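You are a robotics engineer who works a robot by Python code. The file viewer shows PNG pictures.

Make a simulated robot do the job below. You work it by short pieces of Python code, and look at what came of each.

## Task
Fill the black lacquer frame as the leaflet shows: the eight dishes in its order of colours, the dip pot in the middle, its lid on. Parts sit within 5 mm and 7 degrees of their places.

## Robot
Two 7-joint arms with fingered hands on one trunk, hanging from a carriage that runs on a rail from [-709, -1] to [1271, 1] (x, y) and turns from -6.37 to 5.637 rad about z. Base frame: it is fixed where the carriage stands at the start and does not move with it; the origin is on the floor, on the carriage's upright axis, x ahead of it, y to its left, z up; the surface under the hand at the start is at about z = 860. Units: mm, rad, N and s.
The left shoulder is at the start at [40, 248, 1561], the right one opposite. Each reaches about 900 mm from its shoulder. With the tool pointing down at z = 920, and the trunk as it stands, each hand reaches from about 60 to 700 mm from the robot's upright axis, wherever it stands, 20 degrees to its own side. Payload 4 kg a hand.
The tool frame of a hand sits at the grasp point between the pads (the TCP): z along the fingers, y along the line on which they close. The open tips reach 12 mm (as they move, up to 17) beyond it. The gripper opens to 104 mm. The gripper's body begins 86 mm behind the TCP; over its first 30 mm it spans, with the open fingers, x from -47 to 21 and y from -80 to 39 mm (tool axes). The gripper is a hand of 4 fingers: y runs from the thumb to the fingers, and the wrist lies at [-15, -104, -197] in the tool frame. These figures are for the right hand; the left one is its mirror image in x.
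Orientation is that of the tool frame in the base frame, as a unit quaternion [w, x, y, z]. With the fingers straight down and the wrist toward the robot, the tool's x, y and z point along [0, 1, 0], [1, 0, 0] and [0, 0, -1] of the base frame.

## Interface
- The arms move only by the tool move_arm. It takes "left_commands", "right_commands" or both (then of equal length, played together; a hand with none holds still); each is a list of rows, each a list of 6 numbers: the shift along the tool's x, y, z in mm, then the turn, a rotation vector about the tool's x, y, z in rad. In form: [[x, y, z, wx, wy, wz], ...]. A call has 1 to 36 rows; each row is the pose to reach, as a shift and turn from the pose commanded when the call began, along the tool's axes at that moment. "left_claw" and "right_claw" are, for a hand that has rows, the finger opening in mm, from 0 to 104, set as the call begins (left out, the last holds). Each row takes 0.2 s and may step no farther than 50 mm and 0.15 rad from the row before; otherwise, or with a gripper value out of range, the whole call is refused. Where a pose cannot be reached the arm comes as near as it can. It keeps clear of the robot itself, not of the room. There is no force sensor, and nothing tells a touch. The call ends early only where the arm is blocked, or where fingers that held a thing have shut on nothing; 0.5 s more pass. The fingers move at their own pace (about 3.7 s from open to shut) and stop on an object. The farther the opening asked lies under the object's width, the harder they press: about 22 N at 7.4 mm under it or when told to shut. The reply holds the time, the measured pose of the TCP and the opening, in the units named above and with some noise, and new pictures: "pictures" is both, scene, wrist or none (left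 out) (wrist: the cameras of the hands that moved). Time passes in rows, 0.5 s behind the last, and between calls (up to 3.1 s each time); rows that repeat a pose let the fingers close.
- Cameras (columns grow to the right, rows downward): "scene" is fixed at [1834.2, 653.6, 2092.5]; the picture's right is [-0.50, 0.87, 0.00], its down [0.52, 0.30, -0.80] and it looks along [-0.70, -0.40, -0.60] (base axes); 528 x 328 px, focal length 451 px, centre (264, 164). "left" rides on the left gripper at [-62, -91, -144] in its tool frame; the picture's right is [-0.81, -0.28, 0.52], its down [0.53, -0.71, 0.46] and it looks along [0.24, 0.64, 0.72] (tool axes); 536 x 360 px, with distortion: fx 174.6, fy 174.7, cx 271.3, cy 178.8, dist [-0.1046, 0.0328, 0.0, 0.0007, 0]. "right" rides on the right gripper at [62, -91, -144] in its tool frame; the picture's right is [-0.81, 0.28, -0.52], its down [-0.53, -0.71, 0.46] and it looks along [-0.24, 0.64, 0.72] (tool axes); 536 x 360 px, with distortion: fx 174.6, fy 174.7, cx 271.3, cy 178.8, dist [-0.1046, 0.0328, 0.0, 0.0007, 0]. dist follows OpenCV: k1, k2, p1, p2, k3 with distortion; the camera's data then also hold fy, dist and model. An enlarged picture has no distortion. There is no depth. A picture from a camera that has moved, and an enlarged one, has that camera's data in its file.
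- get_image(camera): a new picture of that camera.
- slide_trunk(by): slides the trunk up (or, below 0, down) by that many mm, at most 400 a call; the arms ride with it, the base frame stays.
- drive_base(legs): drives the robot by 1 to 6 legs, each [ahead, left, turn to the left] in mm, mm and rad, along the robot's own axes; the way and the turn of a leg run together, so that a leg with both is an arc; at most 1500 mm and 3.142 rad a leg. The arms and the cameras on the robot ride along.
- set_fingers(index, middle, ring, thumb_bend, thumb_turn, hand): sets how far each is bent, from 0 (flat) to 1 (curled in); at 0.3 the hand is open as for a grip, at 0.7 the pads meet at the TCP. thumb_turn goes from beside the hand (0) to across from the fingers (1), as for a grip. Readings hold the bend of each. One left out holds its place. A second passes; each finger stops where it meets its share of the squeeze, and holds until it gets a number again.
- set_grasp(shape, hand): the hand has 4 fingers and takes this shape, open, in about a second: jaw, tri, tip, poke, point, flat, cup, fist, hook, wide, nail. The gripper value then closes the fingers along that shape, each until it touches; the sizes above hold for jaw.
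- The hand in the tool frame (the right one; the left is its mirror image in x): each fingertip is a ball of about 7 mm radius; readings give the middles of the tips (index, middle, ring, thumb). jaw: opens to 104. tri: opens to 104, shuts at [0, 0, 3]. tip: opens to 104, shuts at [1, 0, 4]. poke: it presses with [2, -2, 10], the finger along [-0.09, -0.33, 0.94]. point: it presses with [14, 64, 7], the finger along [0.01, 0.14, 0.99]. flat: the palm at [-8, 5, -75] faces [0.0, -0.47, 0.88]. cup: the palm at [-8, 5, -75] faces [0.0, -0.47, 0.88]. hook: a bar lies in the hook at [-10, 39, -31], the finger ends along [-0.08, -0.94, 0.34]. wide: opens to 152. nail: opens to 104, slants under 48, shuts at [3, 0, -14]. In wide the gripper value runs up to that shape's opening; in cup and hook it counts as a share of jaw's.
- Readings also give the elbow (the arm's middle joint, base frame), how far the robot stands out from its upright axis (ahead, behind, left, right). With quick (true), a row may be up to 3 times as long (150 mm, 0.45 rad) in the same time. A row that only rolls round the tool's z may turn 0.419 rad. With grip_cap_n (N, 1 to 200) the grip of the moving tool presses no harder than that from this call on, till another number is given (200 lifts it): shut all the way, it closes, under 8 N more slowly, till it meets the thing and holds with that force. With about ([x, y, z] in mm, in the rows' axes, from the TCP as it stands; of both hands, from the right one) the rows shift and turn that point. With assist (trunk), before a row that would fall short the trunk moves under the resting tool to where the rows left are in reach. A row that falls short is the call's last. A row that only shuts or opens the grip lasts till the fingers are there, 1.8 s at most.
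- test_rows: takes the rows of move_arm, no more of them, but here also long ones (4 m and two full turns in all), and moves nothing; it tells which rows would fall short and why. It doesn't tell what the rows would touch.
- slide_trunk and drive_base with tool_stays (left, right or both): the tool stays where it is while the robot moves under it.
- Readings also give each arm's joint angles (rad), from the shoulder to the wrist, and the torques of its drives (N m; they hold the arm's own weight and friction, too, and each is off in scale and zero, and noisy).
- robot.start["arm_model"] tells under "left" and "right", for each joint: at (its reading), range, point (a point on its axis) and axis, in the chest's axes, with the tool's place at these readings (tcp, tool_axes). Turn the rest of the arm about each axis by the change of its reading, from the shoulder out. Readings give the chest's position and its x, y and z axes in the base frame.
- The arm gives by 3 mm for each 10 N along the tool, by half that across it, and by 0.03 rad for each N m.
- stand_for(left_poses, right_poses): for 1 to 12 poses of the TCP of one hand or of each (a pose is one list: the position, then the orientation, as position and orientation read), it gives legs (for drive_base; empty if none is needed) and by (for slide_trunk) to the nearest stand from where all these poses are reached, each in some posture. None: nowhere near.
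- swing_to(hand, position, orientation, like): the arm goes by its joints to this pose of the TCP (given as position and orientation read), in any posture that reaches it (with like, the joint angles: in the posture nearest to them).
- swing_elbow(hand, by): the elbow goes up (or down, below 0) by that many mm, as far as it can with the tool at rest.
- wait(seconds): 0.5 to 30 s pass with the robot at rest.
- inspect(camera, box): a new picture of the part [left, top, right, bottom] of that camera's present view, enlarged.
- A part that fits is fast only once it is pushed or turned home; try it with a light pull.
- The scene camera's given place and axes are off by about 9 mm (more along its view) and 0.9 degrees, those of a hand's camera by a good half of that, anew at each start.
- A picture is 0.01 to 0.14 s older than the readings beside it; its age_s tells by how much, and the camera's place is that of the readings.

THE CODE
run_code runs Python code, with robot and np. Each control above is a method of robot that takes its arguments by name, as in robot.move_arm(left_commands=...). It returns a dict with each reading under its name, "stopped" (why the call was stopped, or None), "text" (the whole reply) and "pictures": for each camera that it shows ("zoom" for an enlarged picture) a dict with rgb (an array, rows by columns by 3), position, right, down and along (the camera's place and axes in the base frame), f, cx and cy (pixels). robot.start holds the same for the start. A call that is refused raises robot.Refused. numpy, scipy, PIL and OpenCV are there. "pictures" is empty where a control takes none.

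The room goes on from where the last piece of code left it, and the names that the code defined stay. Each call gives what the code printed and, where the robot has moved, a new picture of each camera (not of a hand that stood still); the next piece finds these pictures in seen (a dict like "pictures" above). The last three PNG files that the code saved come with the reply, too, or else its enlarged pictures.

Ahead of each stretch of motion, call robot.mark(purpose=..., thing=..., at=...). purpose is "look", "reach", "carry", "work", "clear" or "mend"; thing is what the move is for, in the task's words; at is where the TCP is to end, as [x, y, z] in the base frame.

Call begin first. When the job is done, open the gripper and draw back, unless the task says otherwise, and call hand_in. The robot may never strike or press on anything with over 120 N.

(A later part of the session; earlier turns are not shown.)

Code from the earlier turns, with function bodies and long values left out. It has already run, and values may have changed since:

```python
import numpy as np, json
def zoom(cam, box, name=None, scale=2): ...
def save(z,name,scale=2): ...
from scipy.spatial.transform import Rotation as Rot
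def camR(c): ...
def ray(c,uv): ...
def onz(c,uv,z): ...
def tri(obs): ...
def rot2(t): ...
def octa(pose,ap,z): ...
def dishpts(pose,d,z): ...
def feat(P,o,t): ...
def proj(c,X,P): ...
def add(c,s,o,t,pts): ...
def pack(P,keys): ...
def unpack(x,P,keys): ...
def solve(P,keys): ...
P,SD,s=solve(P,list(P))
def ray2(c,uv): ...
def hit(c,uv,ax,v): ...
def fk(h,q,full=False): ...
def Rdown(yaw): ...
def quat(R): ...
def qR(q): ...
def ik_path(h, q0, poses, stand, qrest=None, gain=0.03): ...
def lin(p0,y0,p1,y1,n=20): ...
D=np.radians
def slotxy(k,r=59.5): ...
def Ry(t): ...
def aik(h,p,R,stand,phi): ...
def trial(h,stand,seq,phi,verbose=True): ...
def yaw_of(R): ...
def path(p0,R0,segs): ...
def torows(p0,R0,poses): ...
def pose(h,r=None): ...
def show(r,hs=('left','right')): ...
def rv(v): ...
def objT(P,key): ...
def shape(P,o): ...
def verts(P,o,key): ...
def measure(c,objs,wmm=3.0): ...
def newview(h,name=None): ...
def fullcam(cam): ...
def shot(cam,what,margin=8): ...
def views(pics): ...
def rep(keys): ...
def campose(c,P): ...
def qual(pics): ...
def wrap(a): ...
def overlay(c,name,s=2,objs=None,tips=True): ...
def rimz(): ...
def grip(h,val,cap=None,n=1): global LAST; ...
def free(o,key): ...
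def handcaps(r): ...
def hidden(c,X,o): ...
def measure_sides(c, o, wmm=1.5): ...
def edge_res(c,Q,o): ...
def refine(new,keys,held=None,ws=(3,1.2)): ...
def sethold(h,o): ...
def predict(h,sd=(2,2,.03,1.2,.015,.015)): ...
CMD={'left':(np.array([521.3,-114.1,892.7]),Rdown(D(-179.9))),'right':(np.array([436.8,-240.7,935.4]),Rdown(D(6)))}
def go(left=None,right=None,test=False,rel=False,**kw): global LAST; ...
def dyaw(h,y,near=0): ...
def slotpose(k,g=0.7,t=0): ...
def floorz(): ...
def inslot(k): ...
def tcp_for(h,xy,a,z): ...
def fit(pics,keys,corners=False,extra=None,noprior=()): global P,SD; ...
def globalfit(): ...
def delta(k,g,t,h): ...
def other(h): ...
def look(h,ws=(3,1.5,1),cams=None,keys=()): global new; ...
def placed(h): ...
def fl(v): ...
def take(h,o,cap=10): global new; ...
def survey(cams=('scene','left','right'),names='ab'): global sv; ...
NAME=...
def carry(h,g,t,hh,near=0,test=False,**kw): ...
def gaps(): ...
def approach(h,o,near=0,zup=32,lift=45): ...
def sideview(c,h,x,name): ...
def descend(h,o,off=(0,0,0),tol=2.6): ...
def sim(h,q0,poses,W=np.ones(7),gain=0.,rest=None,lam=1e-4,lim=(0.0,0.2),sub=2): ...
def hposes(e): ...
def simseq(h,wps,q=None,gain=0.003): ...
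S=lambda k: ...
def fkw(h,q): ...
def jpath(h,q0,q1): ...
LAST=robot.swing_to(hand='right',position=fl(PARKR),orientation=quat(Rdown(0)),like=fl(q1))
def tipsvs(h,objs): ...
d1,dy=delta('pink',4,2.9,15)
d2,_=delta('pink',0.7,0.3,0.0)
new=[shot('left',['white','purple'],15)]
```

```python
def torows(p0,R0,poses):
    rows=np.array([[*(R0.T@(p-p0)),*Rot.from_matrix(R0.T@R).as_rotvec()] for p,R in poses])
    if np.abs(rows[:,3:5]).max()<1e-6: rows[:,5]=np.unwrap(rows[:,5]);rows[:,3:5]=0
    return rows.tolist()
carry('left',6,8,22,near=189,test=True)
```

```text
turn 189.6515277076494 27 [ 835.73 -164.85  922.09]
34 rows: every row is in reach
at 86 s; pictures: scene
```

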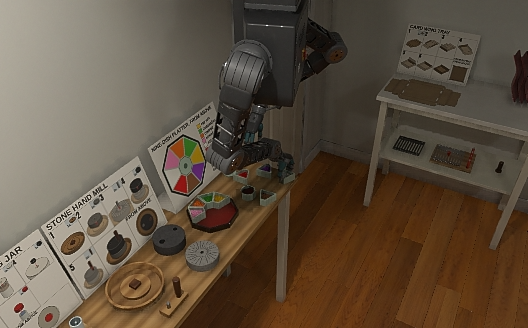

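```python
carry('left',6,8,22,near=189)
look('left',(4,1.5,1));gaps()
```

```text
turn 189.6515277076494 27 [ 835.73 -164.85  922.09]
t 93.6 stopped None base [614.8, -0.9, -1.249] chest [615.4, 0.3, 1560.1] out [283.0, 252.0, 344.0, 496.0]
left [ 835.6 -165.4  922.3] yaw 6.65 tilt [-0.17  0.15] gap 52.5 q [-0.372, 0.136, -0.668, 1.653, -0.689, -1.623, 2.14] elbow [857.5, 140.2, 1250.9]
    tips [[-9.1, 34.0, 4.0], [9.4, 33.8, 3.8], [25.0, -4.3, -66.0], [-0.9, -34.1, 2.3]] tau [0.44, -2.62, -0.84, 6.82, -0.68, -0.34, -0.13]
  err left [-0.13 -0.55  0.21] [ 0.17 -0.15 -0.04]
white_35 [ 836.12 -166.71    0.13  891.08   -0.01   -0.  ] +- [0.13 0.09 0.   0.11 0.   0.  ] yaw 7.47
v35left [-1.61  0.09  0.96  1.4  -0.12 -1.48] +- [0.24 0.21 0.11 1.16 1.39 0.62] 
v35right [-1.2  -0.58 -0.18 -0.46  2.28  0.88] +- [0.24 0.33 0.42 0.77 0.7  0.57] 
left {'green': (0.41, 6), 'orange': (0.37, 60), 'pink': (0.58, 135), 'white': (0.25, 121)}
left {'yellow': (0.41, 76), 'green': (0.27, 138), 'orange': (0.19, 154), 'pink': (0.35, 150), 'white': (0.16, 125), 'frame': (0.3, 99)}
scene {'yellow': (0.24, 98), 'orange': (0.18, 72), 'pink': (0.11, 69), 'white': (0.11, 140), 'pot': (0.28, 27), 'frame': (0.25, 142)}
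right {'yellow': (0.2, 147), 'green': (0.24, 153), 'orange': (0.22, 154), 'pink': (0.19, 154), 'white': (0.33, 222), 'pot': (0.3, 113), 'frame': (0.38, 154)}
white gap 4.83 tang 7.36 yaw 1.00 above floor 21.73 tilt [-0.7  -0.16]
in hand [-1.45  0.27 31.21] dyaw 0.82 tilt [-0.67 -0.24]
gaps ['yellow|green 0.8 0.6', 'green|orange 2.1 2.0', 'orange|pink 1.2 1.0', 'pink|white 6.0 7.7']
at 94 s; pictures: scene, left, a.png, b.png, c.png
```

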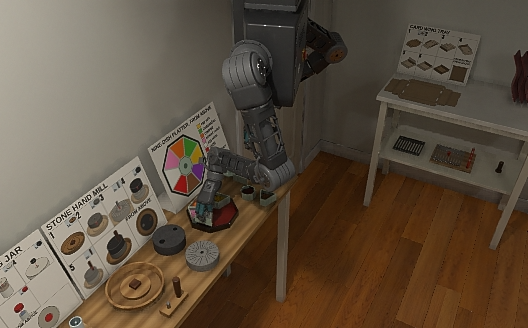

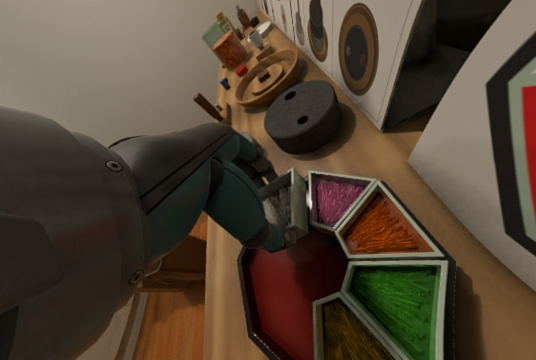

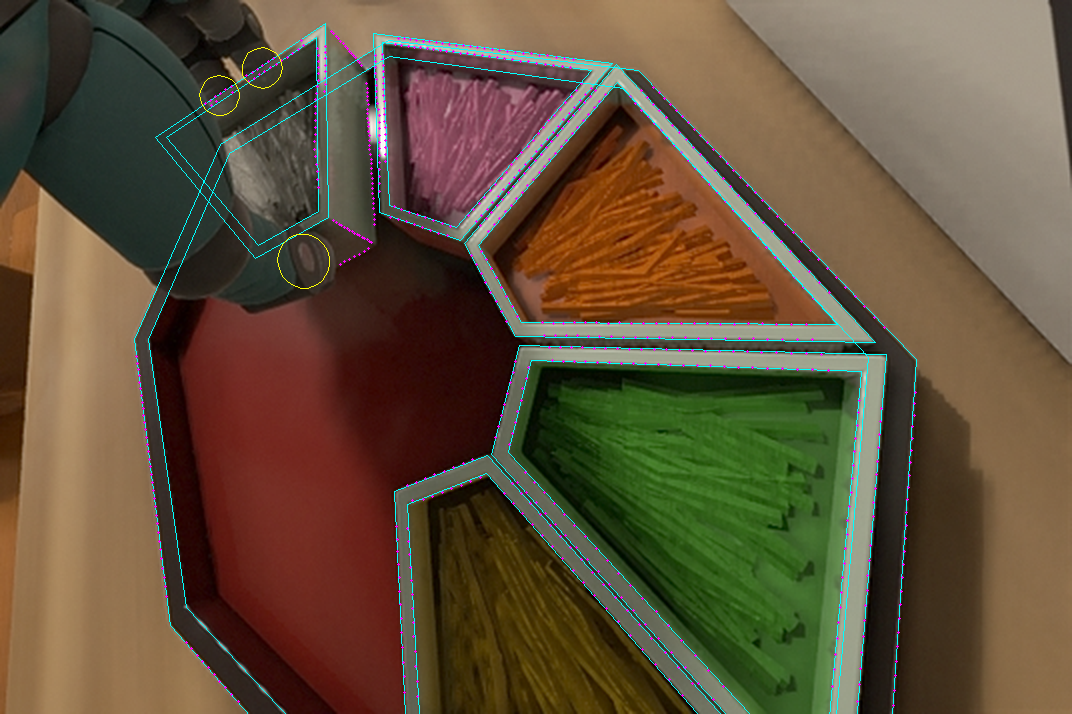

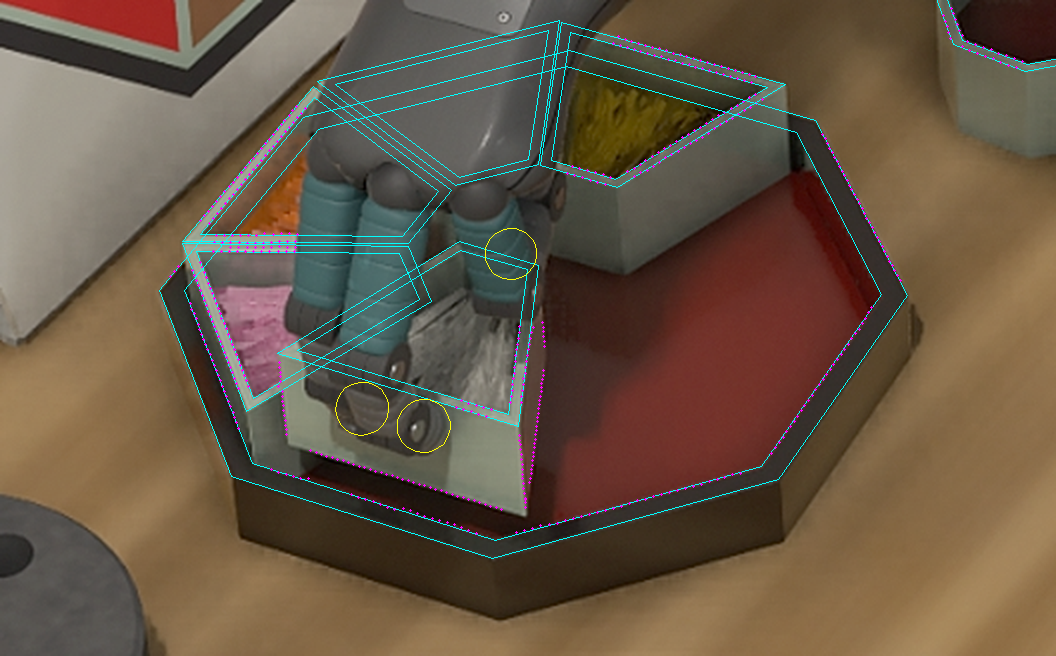

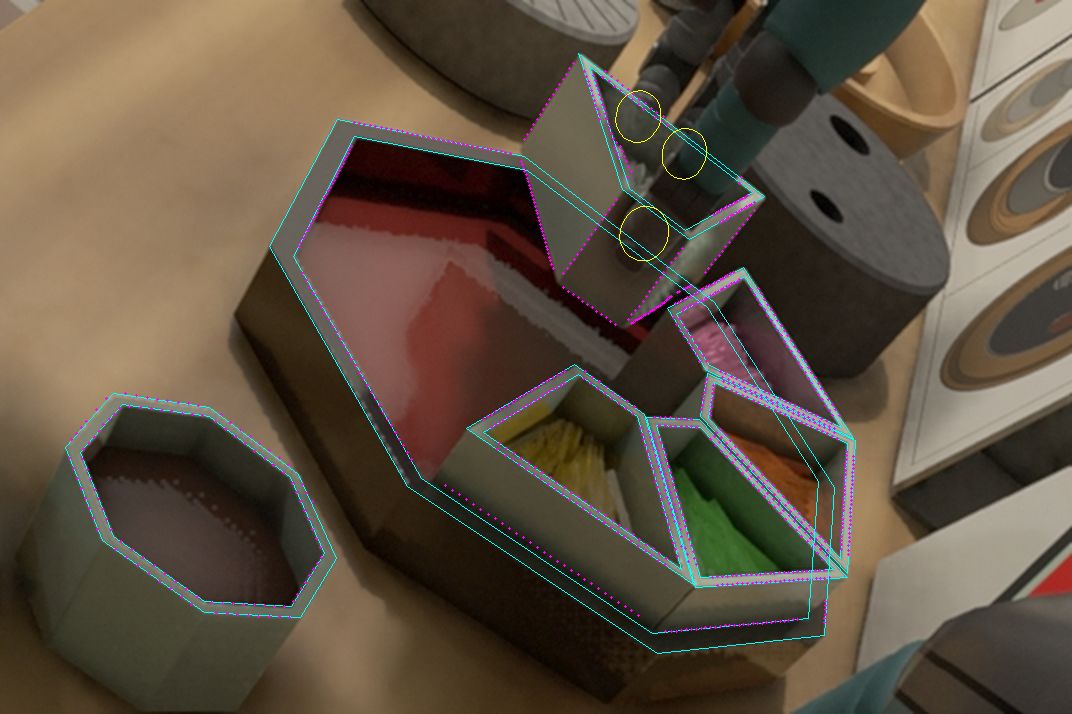

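```python
d1,dy=delta('white',4,2.2,17.5);d2,_=delta('white',0.8,-0.2,0.0)
go(left=[(d1,dy*0.9,3,0),(d2,0,4,1.2)],rel=True)
look('left');gaps()
```

```text
t 95.2 stopped None base [614.8, -0.9, -1.249] chest [615.5, 0.3, 1560.9] out [290.0, 251.0, 357.0, 496.0]
left [ 841.1 -171.3  899.7] yaw 5.84 tilt [0.16 0.01] gap 52.3 q [-0.3, 0.168, -0.716, 1.56, -0.623, -1.59, 2.194] elbow [869.8, 121.2, 1245.0]
    tips [[-9.1, 34.0, 4.0], [9.4, 33.8, 3.8], [25.0, -4.3, -66.0], [0.2, -34.3, 2.4]] tau [1.76, -2.31, -0.55, 5.78, -0.46, -0.23, -0.09]
  err left [ 0.51  0.61 -0.66] [-0.01  0.16  0.06]
white_36 [ 840.87 -173.16    0.1   869.26   -0.     -0.  ] +- [0.18 0.14 0.   0.15 0.   0.  ] yaw 5.63
v36left [-0.83 -0.01  0.14  0.96 -2.83 -0.29] +- [0.21 0.17 0.1  1.1  1.35 0.69] 
v36right [-1.23 -0.74 -0.29 -0.08  2.08  0.97] +- [0.22 0.3  0.39 0.72 0.67 0.53] 
left {'orange': (0.28, 61), 'pink': (0.61, 145), 'white': (0.35, 87), 'frame': (0.6, 3)}
left {'yellow': (0.42, 56), 'green': (0.28, 118), 'orange': (0.19, 154), 'pink': (0.37, 147), 'white': (0.23, 93), 'frame': (0.15, 86)}
scene {'yellow': (0.25, 95), 'orange': (0.19, 66), 'pink': (0.12, 63), 'white': (0.15, 92), 'pot': (0.31, 27), 'frame': (0.24, 125)}
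right {'yellow': (0.21, 148), 'green': (0.25, 151), 'orange': (0.22, 154), 'pink': (0.21, 151), 'white': (0.23, 152), 'pot': (0.25, 121), 'frame': (0.24, 145)}
white gap 0.83 tang 0.42 yaw -0.84 above floor -0.10 tilt [-0.19 -0.1 ]
in hand [-1.83 -0.33 30.44] dyaw -0.21 tilt [-0.17 -0.12]
gaps ['yellow|green 0.8 0.6', 'green|orange 2.1 2.0', 'orange|pink 1.2 1.0', 'pink|white 1.8 1.5']
at 95 s; pictures: scene, left, a.png, b.png, c.png
```

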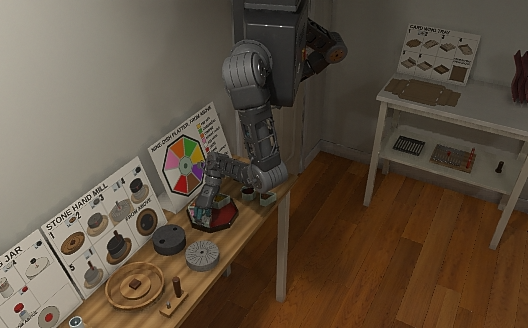

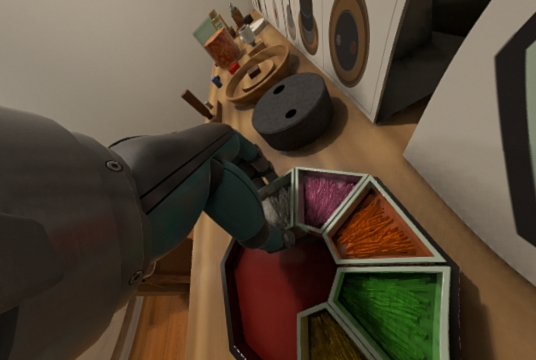

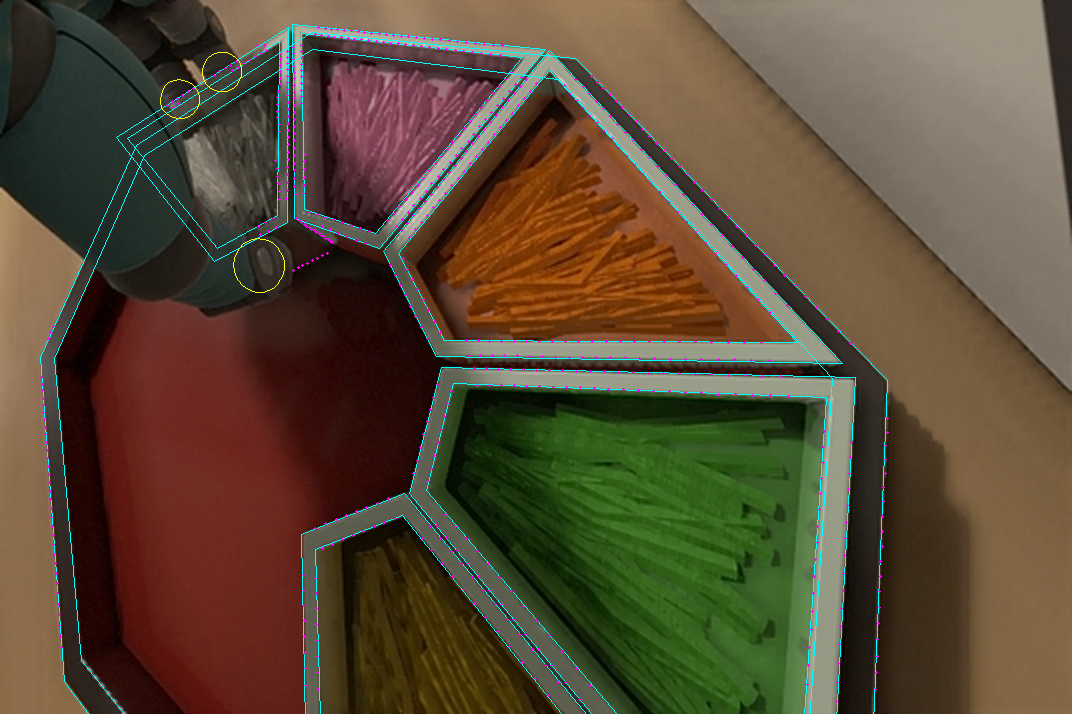

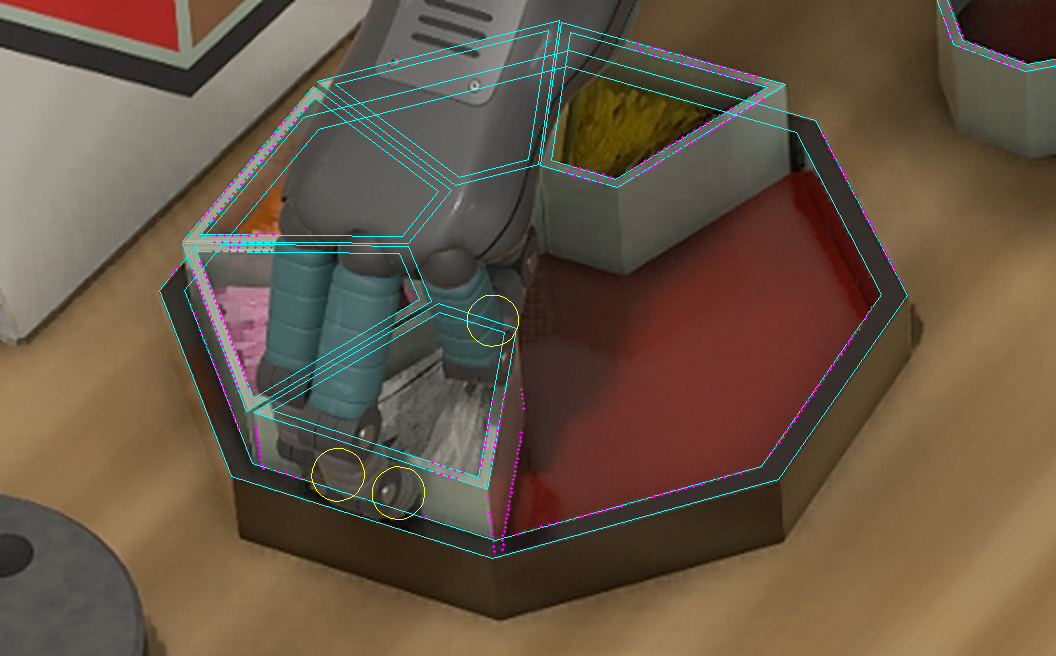

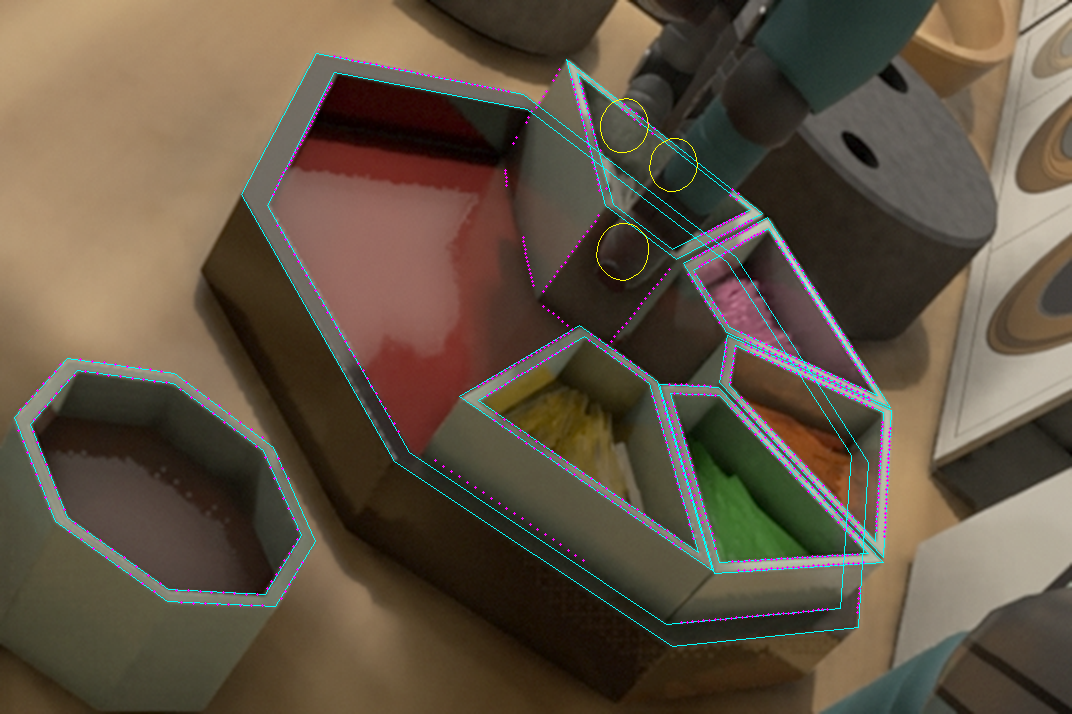

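```python
PARKL=(865,50,975)
robot.mark(purpose='clear',thing=NAME['white'],at=fl(PARKL))
grip('left',67);placed('left')
p0=CMD['left'][0];T=np.r_[P['red'][:2],rimz()-2.7]
go(left=[(p0+[0,0,45],0,4,0),(PARKL,dyaw('left',D(-115)),18,1)],right=[(CMD['right'][0],0,10,0),(T+[0,0,30],dyaw('right',P['red'][2]),11,0)])
survey();gaps()
new=[shot('right',['red','pot'],15)];refine(new,[]);qual(new);tipsvs('right',['red']);overlay(new[0],'c.png')
simseq('right',[('red slot',S('red'),51)])
```

```text
t 96.5 stopped None base [614.8, -0.9, -1.249] chest [615.5, 0.3, 1560.8] out [290.0, 252.0, 357.0, 496.0]
left [ 841.1 -171.   899.4] yaw 5.84 tilt [0.15 0.17] gap 68.7 q [-0.302, 0.168, -0.714, 1.56, -0.621, -1.59, 2.194] elbow [869.8, 121.2, 1245.0]
    tips [[-8.9, 39.9, 3.4], [9.2, 41.0, 3.3], [24.6, -7.2, -56.0], [0.1, -41.1, 2.8]] tau [1.2, -2.45, -0.26, 6.54, -0.62, -0.31, -0.05]
t 101.2 stopped None base [614.8, -0.9, -1.249] chest [615.5, 0.3, 1560.7] out [270.0, 223.0, 625.0, 420.0]
left [864.9  49.6 974.8] yaw -114.96 tilt [0.14 0.09] gap 68.7 q [-0.529, 1.279, -1.189, 2.047, -1.292, -0.56, 1.749] elbow [1134.4, 183.9, 1454.9]
    tips [[-8.9, 39.9, 3.4], [9.2, 41.0, 3.3], [24.6, -7.2, -56.0], [0.1, -41.1, 2.8]] tau [-2.07, 8.55, -0.7, 4.61, -0.44, 0.07, 0.0]
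right [ 522.  -192.6  921.5] yaw -0.16 tilt [ 0.08 -0.24] gap 66.6 q [-0.735, 0.34, -0.223, 1.871, 0.831, -0.784, -1.351] elbow [238.9, 25.0, 1312.3]
    tips [[8.6, 40.8, 4.1], [-9.3, 41.0, 4.2], [-25.1, -7.4, -55.7], [0.1, -41.0, 3.8]] tau [-3.39, 2.59, -0.03, 6.52, 0.53, 0.22, -0.01]
  err left [-0.1 -0.4 -0.2] [ 0.09 -0.14  0.04]
  err right [-0.32  1.09 -0.54] [-0.24  0.08 -0.11]
yellow gap 1.38 tang 0.67 yaw 0.28
green gap 0.62 tang -0.11 yaw -0.04
orange gap 1.18 tang 0.56 yaw -0.04
pink gap 0.76 tang 0.15 yaw -0.52
white gap 1.05 tang 0.53 yaw -1.05
scene {'yellow': (0.07, 154), 'green': (0.14, 154), 'orange': (0.13, 154), 'pink': (0.19, 153), 'white': (0.14, 154), 'pot': (3.5, 2), 'frame': (0.22, 128)}
left {'yellow': (0.18, 154), 'green': (0.21, 154), 'orange': (0.1, 82), 'frame': (0.17, 56)}
right {'yellow': (0.19, 147), 'green': (0.2, 93), 'orange': (0.25, 130), 'pink': (0.23, 154), 'white': (0.22, 147), 'pot': (0.23, 126), 'frame': (0.19, 118)}
gaps ['yellow|green 0.8 0.5', 'green|orange 2.1 2.2', 'orange|pink 1.2 0.8', 'pink|white 2.0 1.5']
right {'yellow': (0.21, 121), 'green': (0.31, 56), 'orange': (0.39, 91), 'pink': (0.73, 79), 'red': (0.13, 129), 'brown': (0.22, 72), 'purple': (0.38, 58), 'pot': (0.12, 128), 'lid': (1.07, 1), 'frame': (0.5, 41)}
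TCP by vision [ 521.97 -192.04  921.9 ] minus command [-0.35  1.65 -0.14]
red [[10.5, -28.7], [-13.7, -28.7], [-37.6, 29.6], [34.7, 29.4]]
red slot     50 [-0.07 -0.13 -0.82  1.31  0.52 -1.24 -1.48] elbow [ 452.  -95. 1240.] min y -95.0
at 101 s; pictures: scene, right, left, a.png, b.png, c.png
```

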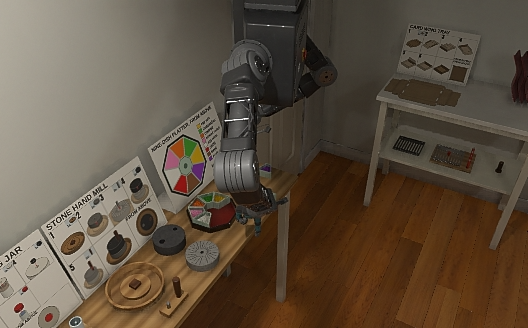

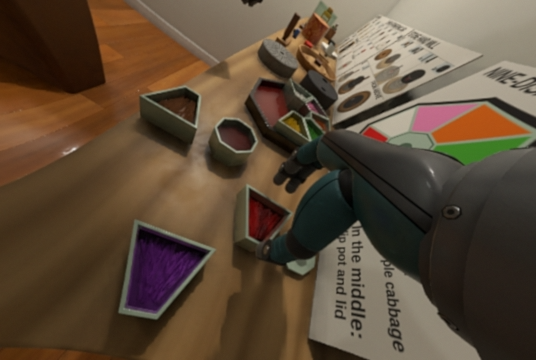

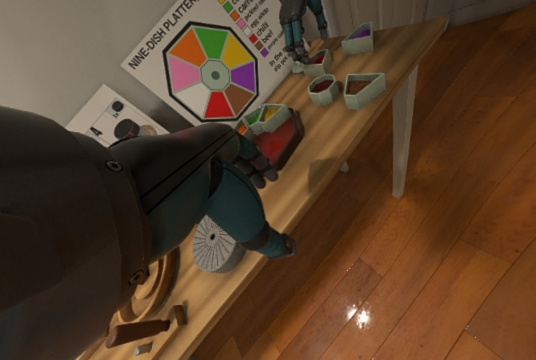

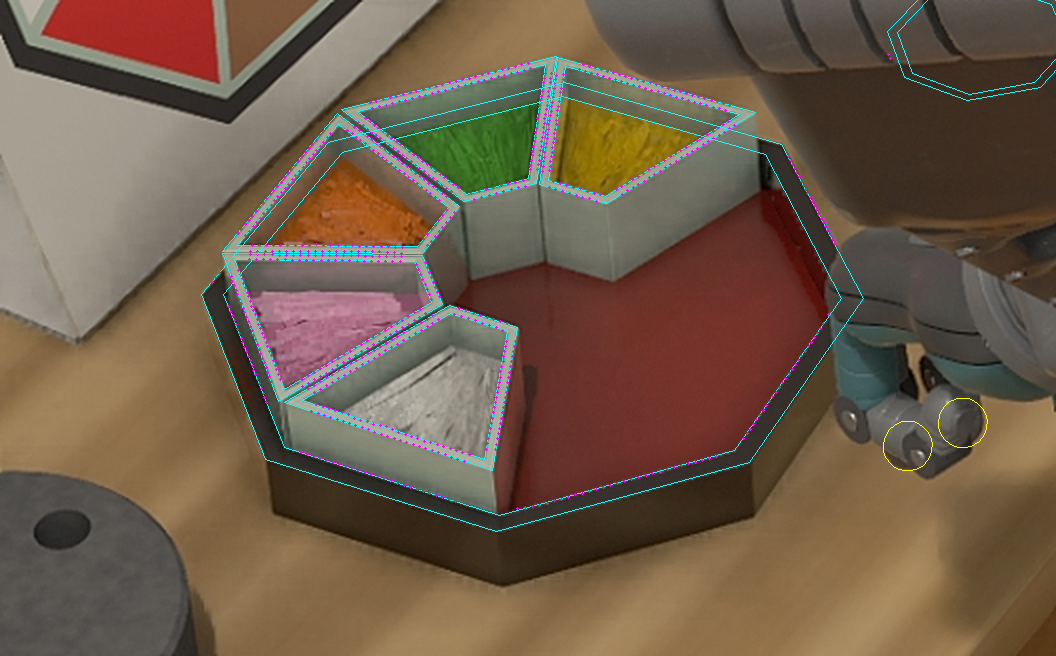

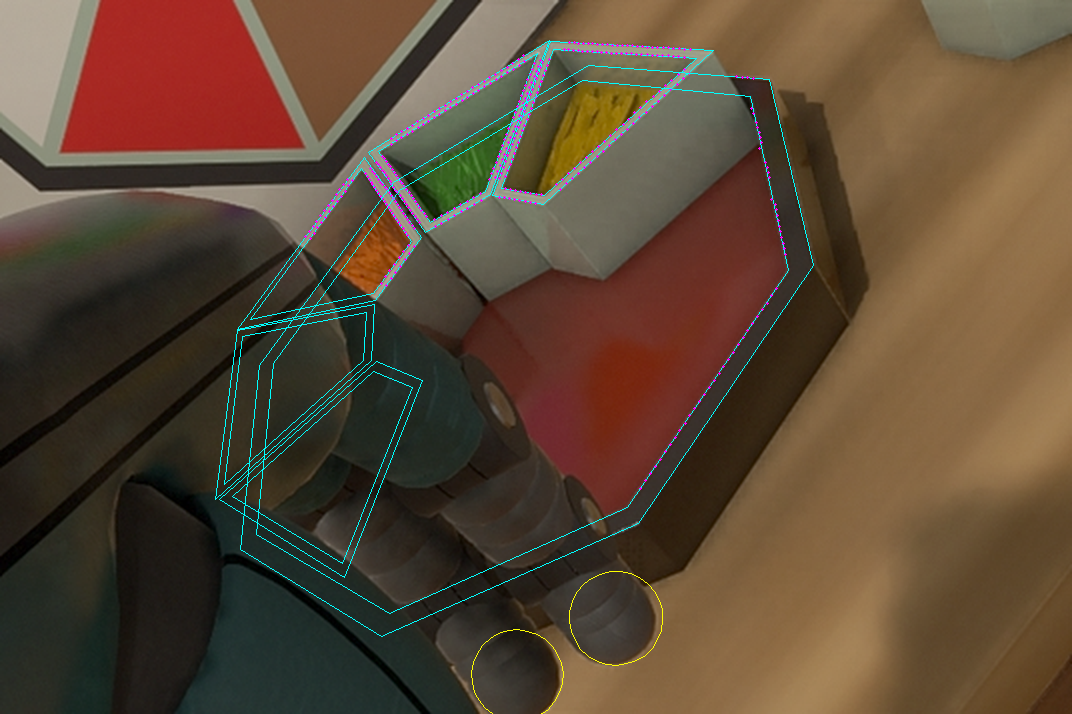

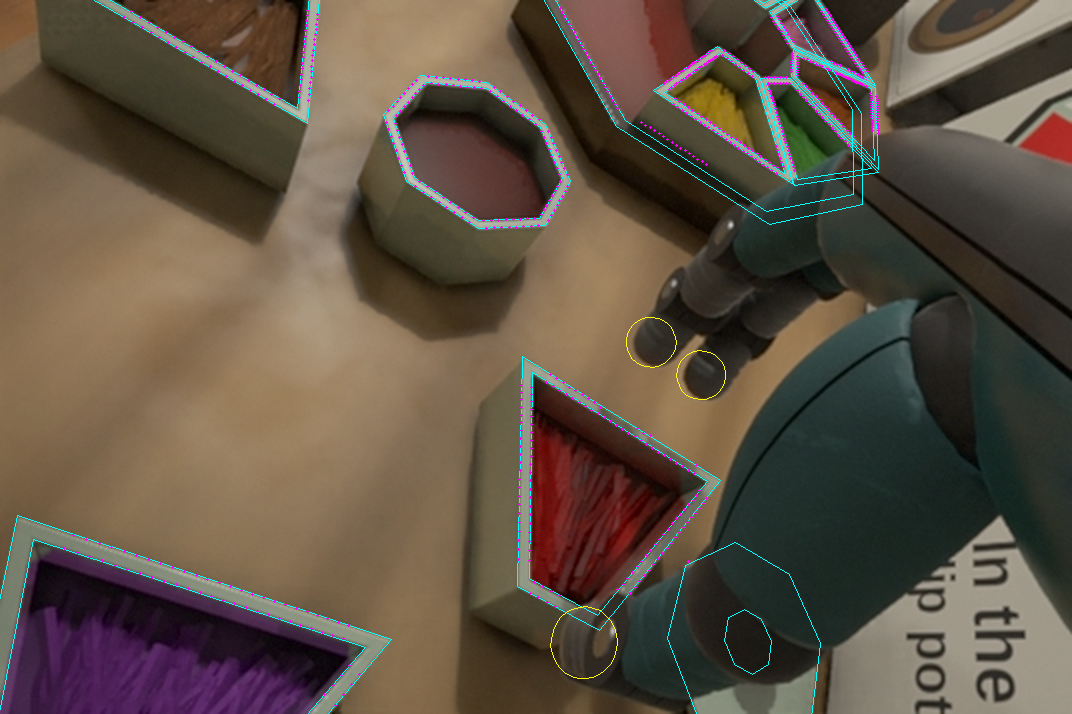

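```python
robot.mark(purpose='reach',thing=NAME['red'],at=fl(T))
descend('right','red',(0.3,-0.6,0))
take('right','red')
assert 48<LAST['right_finger_gap']<57
carry('right',6,8,22)
look('right',(4,1.5,1));gaps()
```

```text
t 102.4 stopped None base [614.8, -0.9, -1.249] chest [615.5, 0.3, 1560.7] out [270.0, 210.0, 625.0, 416.0]
right [ 524.7 -195.2  892. ] yaw -0.16 tilt [ 0.08 -0.24] gap 66.6 q [-0.675, 0.33, -0.255, 1.751, 0.874, -0.733, -1.408] elbow [245.4, 10.8, 1301.4]
    tips [[8.6, 40.8, 4.1], [-9.3, 41.0, 4.2], [-25.1, -7.4, -55.7], [0.1, -41.0, 3.8]] tau [-3.25, 2.62, 0.0, 6.7, 0.34, 0.12, 0.02]
  err right [ 2.08 -0.91 -0.04] [-0.24  0.08 -0.11]
t 104.2 stopped None base [614.8, -0.9, -1.249] chest [615.5, 0.3, 1560.7] out [270.0, 210.0, 625.0, 417.0]
right [ 524.6 -195.3  891.8] yaw -0.16 tilt [ 0.08 -0.24] gap 52.0 q [-0.675, 0.332, -0.255, 1.751, 0.874, -0.733, -1.408] elbow [245.4, 10.8, 1301.4]
    tips [[8.8, 32.3, 4.2], [-9.1, 31.7, 4.0], [-24.8, -7.0, -61.6], [-0.4, -36.9, 2.8]] tau [-3.4, 3.11, 0.04, 5.96, 0.24, 0.1, 0.0]
right {'red': (0.21, 168), 'purple': (0.61, 46), 'lid': (0.15, 18)}
shift [-0.99 -0.2  -0.01 -0.05 -0.    0.  ]
in hand [ 1.52 -3.22 30.35] dyaw -0.29 tilt [-0.04  0.11]
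turn 51.810739003521796 10 [ 812.27 -130.65  921.71]
t 108.0 stopped None base [614.8, -0.9, -1.249] chest [615.5, 0.3, 1560.3] out [321.0, 107.0, 625.0, 316.0]
right [ 813.9 -131.1  922.6] yaw 51.57 tilt [-0.15 -0.07] gap 51.5 q [0.098, -0.01, -1.059, 1.253, 0.742, -1.089, -1.361] elbow [435.4, -151.0, 1240.3]
    tips [[8.8, 32.3, 4.2], [-9.1, 31.7, 4.0], [-24.6, -3.5, -65.8], [-0.4, -36.9, 2.8]] tau [5.75, -9.82, -0.04, 8.0, 0.72, 0.16, 0.03]
  err right [ 1.63 -0.45  0.89] [ 0.07 -0.15 -0.19]
red_41 [ 810.49 -132.53    0.9   891.05    0.01    0.01] +- [0.13 0.13 0.   0.12 0.   0.  ] yaw 51.76
v41right [-0.95  0.68 -1.07 -0.43  1.03  0.62] +- [0.25 0.25 0.16 1.35 1.43 0.62] 
v41left [ 0.09 -0.19 -0.67  1.34 -0.42  0.33] +- [0.46 0.43 0.59 1.17 1.52 1.17] 
right {'white': (0.16, 44), 'red': (0.22, 137), 'frame': (0.33, 32)}
right {'yellow': (0.3, 124), 'green': (0.28, 60), 'orange': (0.21, 80), 'pink': (0.19, 154), 'white': (0.1, 44), 'red': (0.2, 140), 'frame': (0.17, 82)}
scene {'yellow': (0.12, 50), 'green': (0.1, 54), 'orange': (0.13, 154), 'pink': (0.17, 151), 'white': (0.14, 150), 'red': (0.08, 115), 'pot': (3.54, 3), 'frame': (0.3, 124)}
left {'yellow': (0.15, 151), 'green': (0.2, 96), 'orange': (0.13, 8), 'red': (0.73, 107), 'frame': (0.48, 54)}
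red gap 5.35 tang 6.71 yaw 0.29 above floor 21.69 tilt [ 0.92 -0.27]
in hand [ 1.82 -3.32 31.54] dyaw 0.18 tilt [0.79 0.55]
gaps ['yellow|green 0.8 0.5', 'green|orange 2.1 2.2', 'orange|pink 1.2 0.8', 'pink|white 2.0 1.5', 'white|red 4.8 6.3']
at 108 s; pictures: scene, right, a.png, b.png, c.png
```

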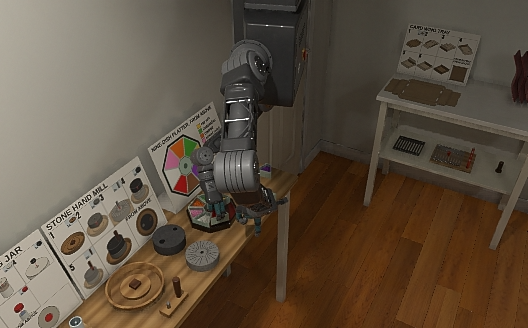

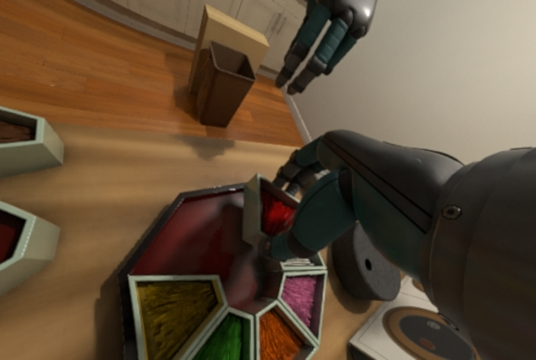

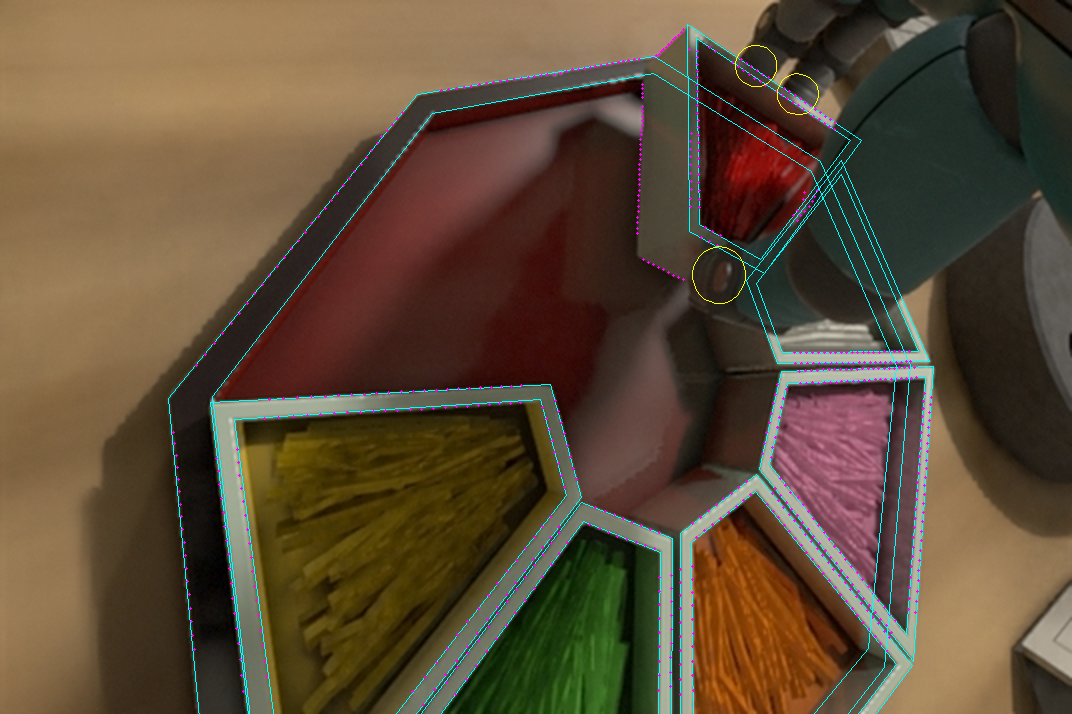

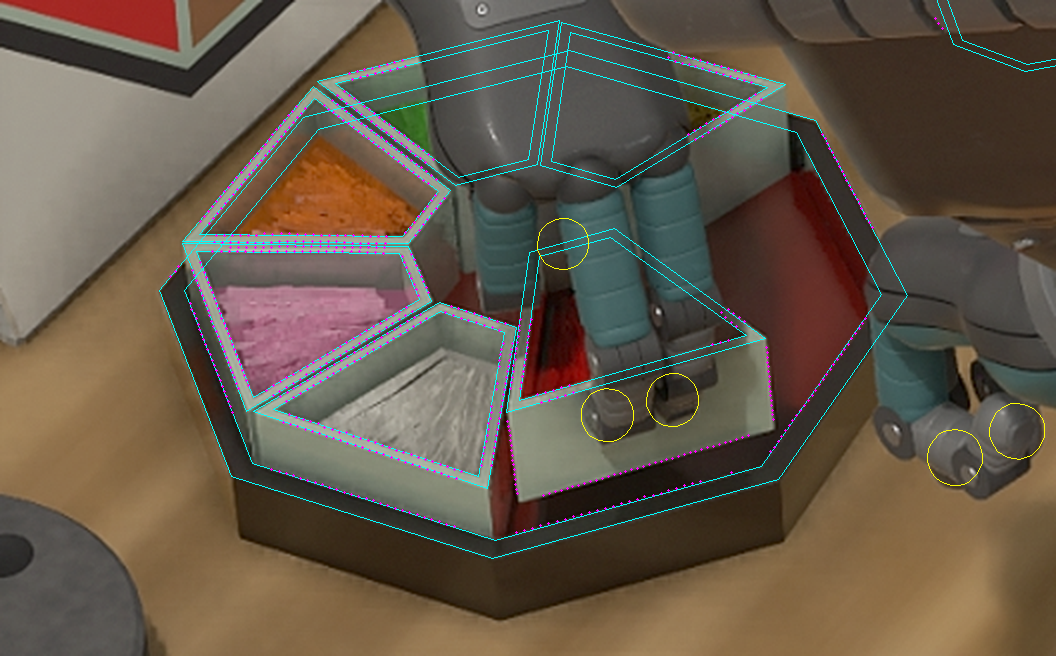

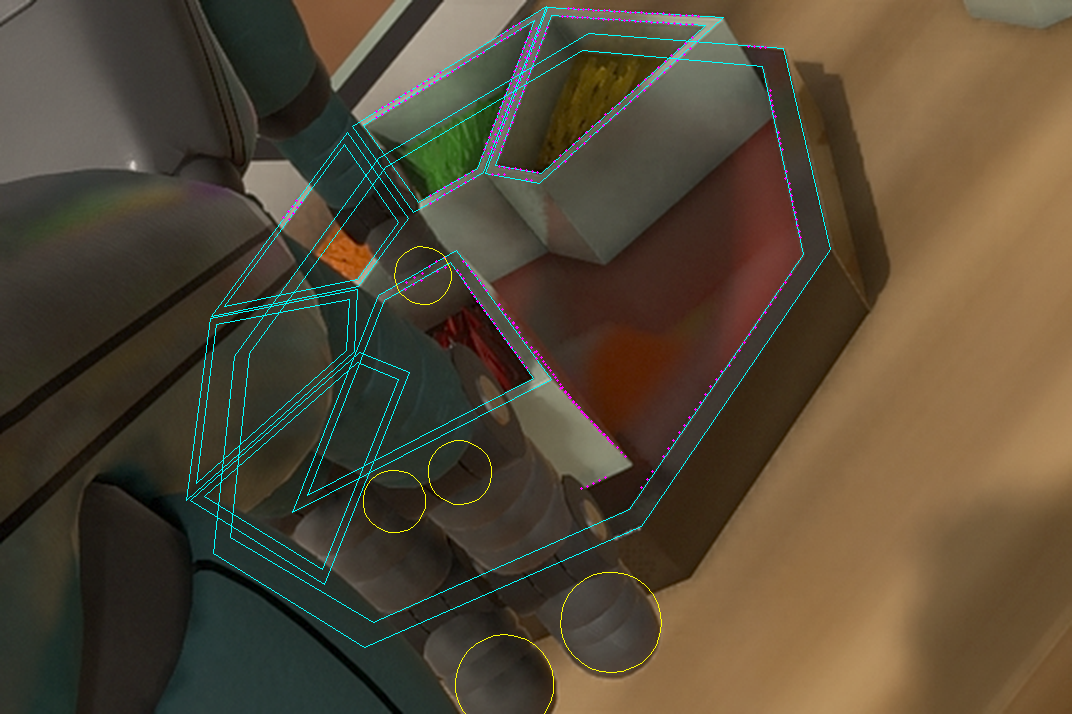

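```python
d1,dy=delta('red',4,2.7,17);d2,_=delta('red',0.6,0.0,0.2)
go(right=[(d1,dy*1.2,3,0),(d2,0,4,1.2)],rel=True)
look('right');gaps()
```

```text
t 109.5 stopped None base [614.8, -0.9, -1.249] chest [615.5, 0.3, 1560.6] out [323.0, 107.0, 625.0, 312.0]
right [ 821.5 -129.9  899.2] yaw 51.57 tilt [-0.15 -0.07] gap 51.6 q [0.188, -0.03, -1.173, 1.119, 0.852, -0.977, -1.36] elbow [451.4, -174.6, 1244.7]
    tips [[8.7, 31.2, 4.3], [-9.1, 30.7, 3.8], [-24.6, -3.5, -65.8], [-0.4, -36.9, 2.8]] tau [5.29, -10.01, 0.55, 7.37, 0.53, 0.12, 0.04]
  err right [ 1.02  1.21 -1.02] [ 0.07 -0.15  0.16]
red_42 [ 818.85 -132.77    0.9   869.17    0.01   -0.01] +- [0.16 0.19 0.   0.21 0.01 0.  ] yaw 51.78
v42right [-0.61 -0.18  1.15 -1.44 -0.2  -1.77] +- [0.21 0.21 0.13 1.25 1.33 0.56] 
v42left [ 0.15 -0.49 -0.47  1.82 -0.83 -0.04] +- [0.5  0.4  0.58 1.24 1.61 0.98] 
right {'white': (0.15, 44), 'red': (0.2, 133), 'frame': (0.21, 32)}
right {'yellow': (0.32, 104), 'green': (0.34, 42), 'orange': (0.21, 72), 'pink': (0.23, 154), 'white': (0.2, 44), 'red': (0.14, 136), 'frame': (0.17, 80)}
scene {'yellow': (0.07, 74), 'green': (0.11, 26), 'orange': (0.14, 122), 'pink': (0.17, 151), 'white': (0.14, 112), 'red': (0.19, 66), 'pot': (3.54, 3), 'frame': (0.27, 106)}
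left {'yellow': (0.16, 154), 'green': (0.21, 132), 'orange': (0.23, 11), 'red': (0.25, 79), 'frame': (0.27, 48)}
red gap 0.33 tang 0.02 yaw 0.31 above floor -0.19 tilt [ 0.08 -0.62]
in hand [ 0.33 -3.97 30.02] dyaw 0.21 tilt [ 0.54 -0.32]
gaps ['yellow|green 0.8 0.5', 'green|orange 2.1 2.2', 'orange|pink 1.2 0.8', 'pink|white 2.0 1.5', 'white|red 0.6 2.2']
at 110 s; pictures: scene, right, a.png, b.png, c.png
```

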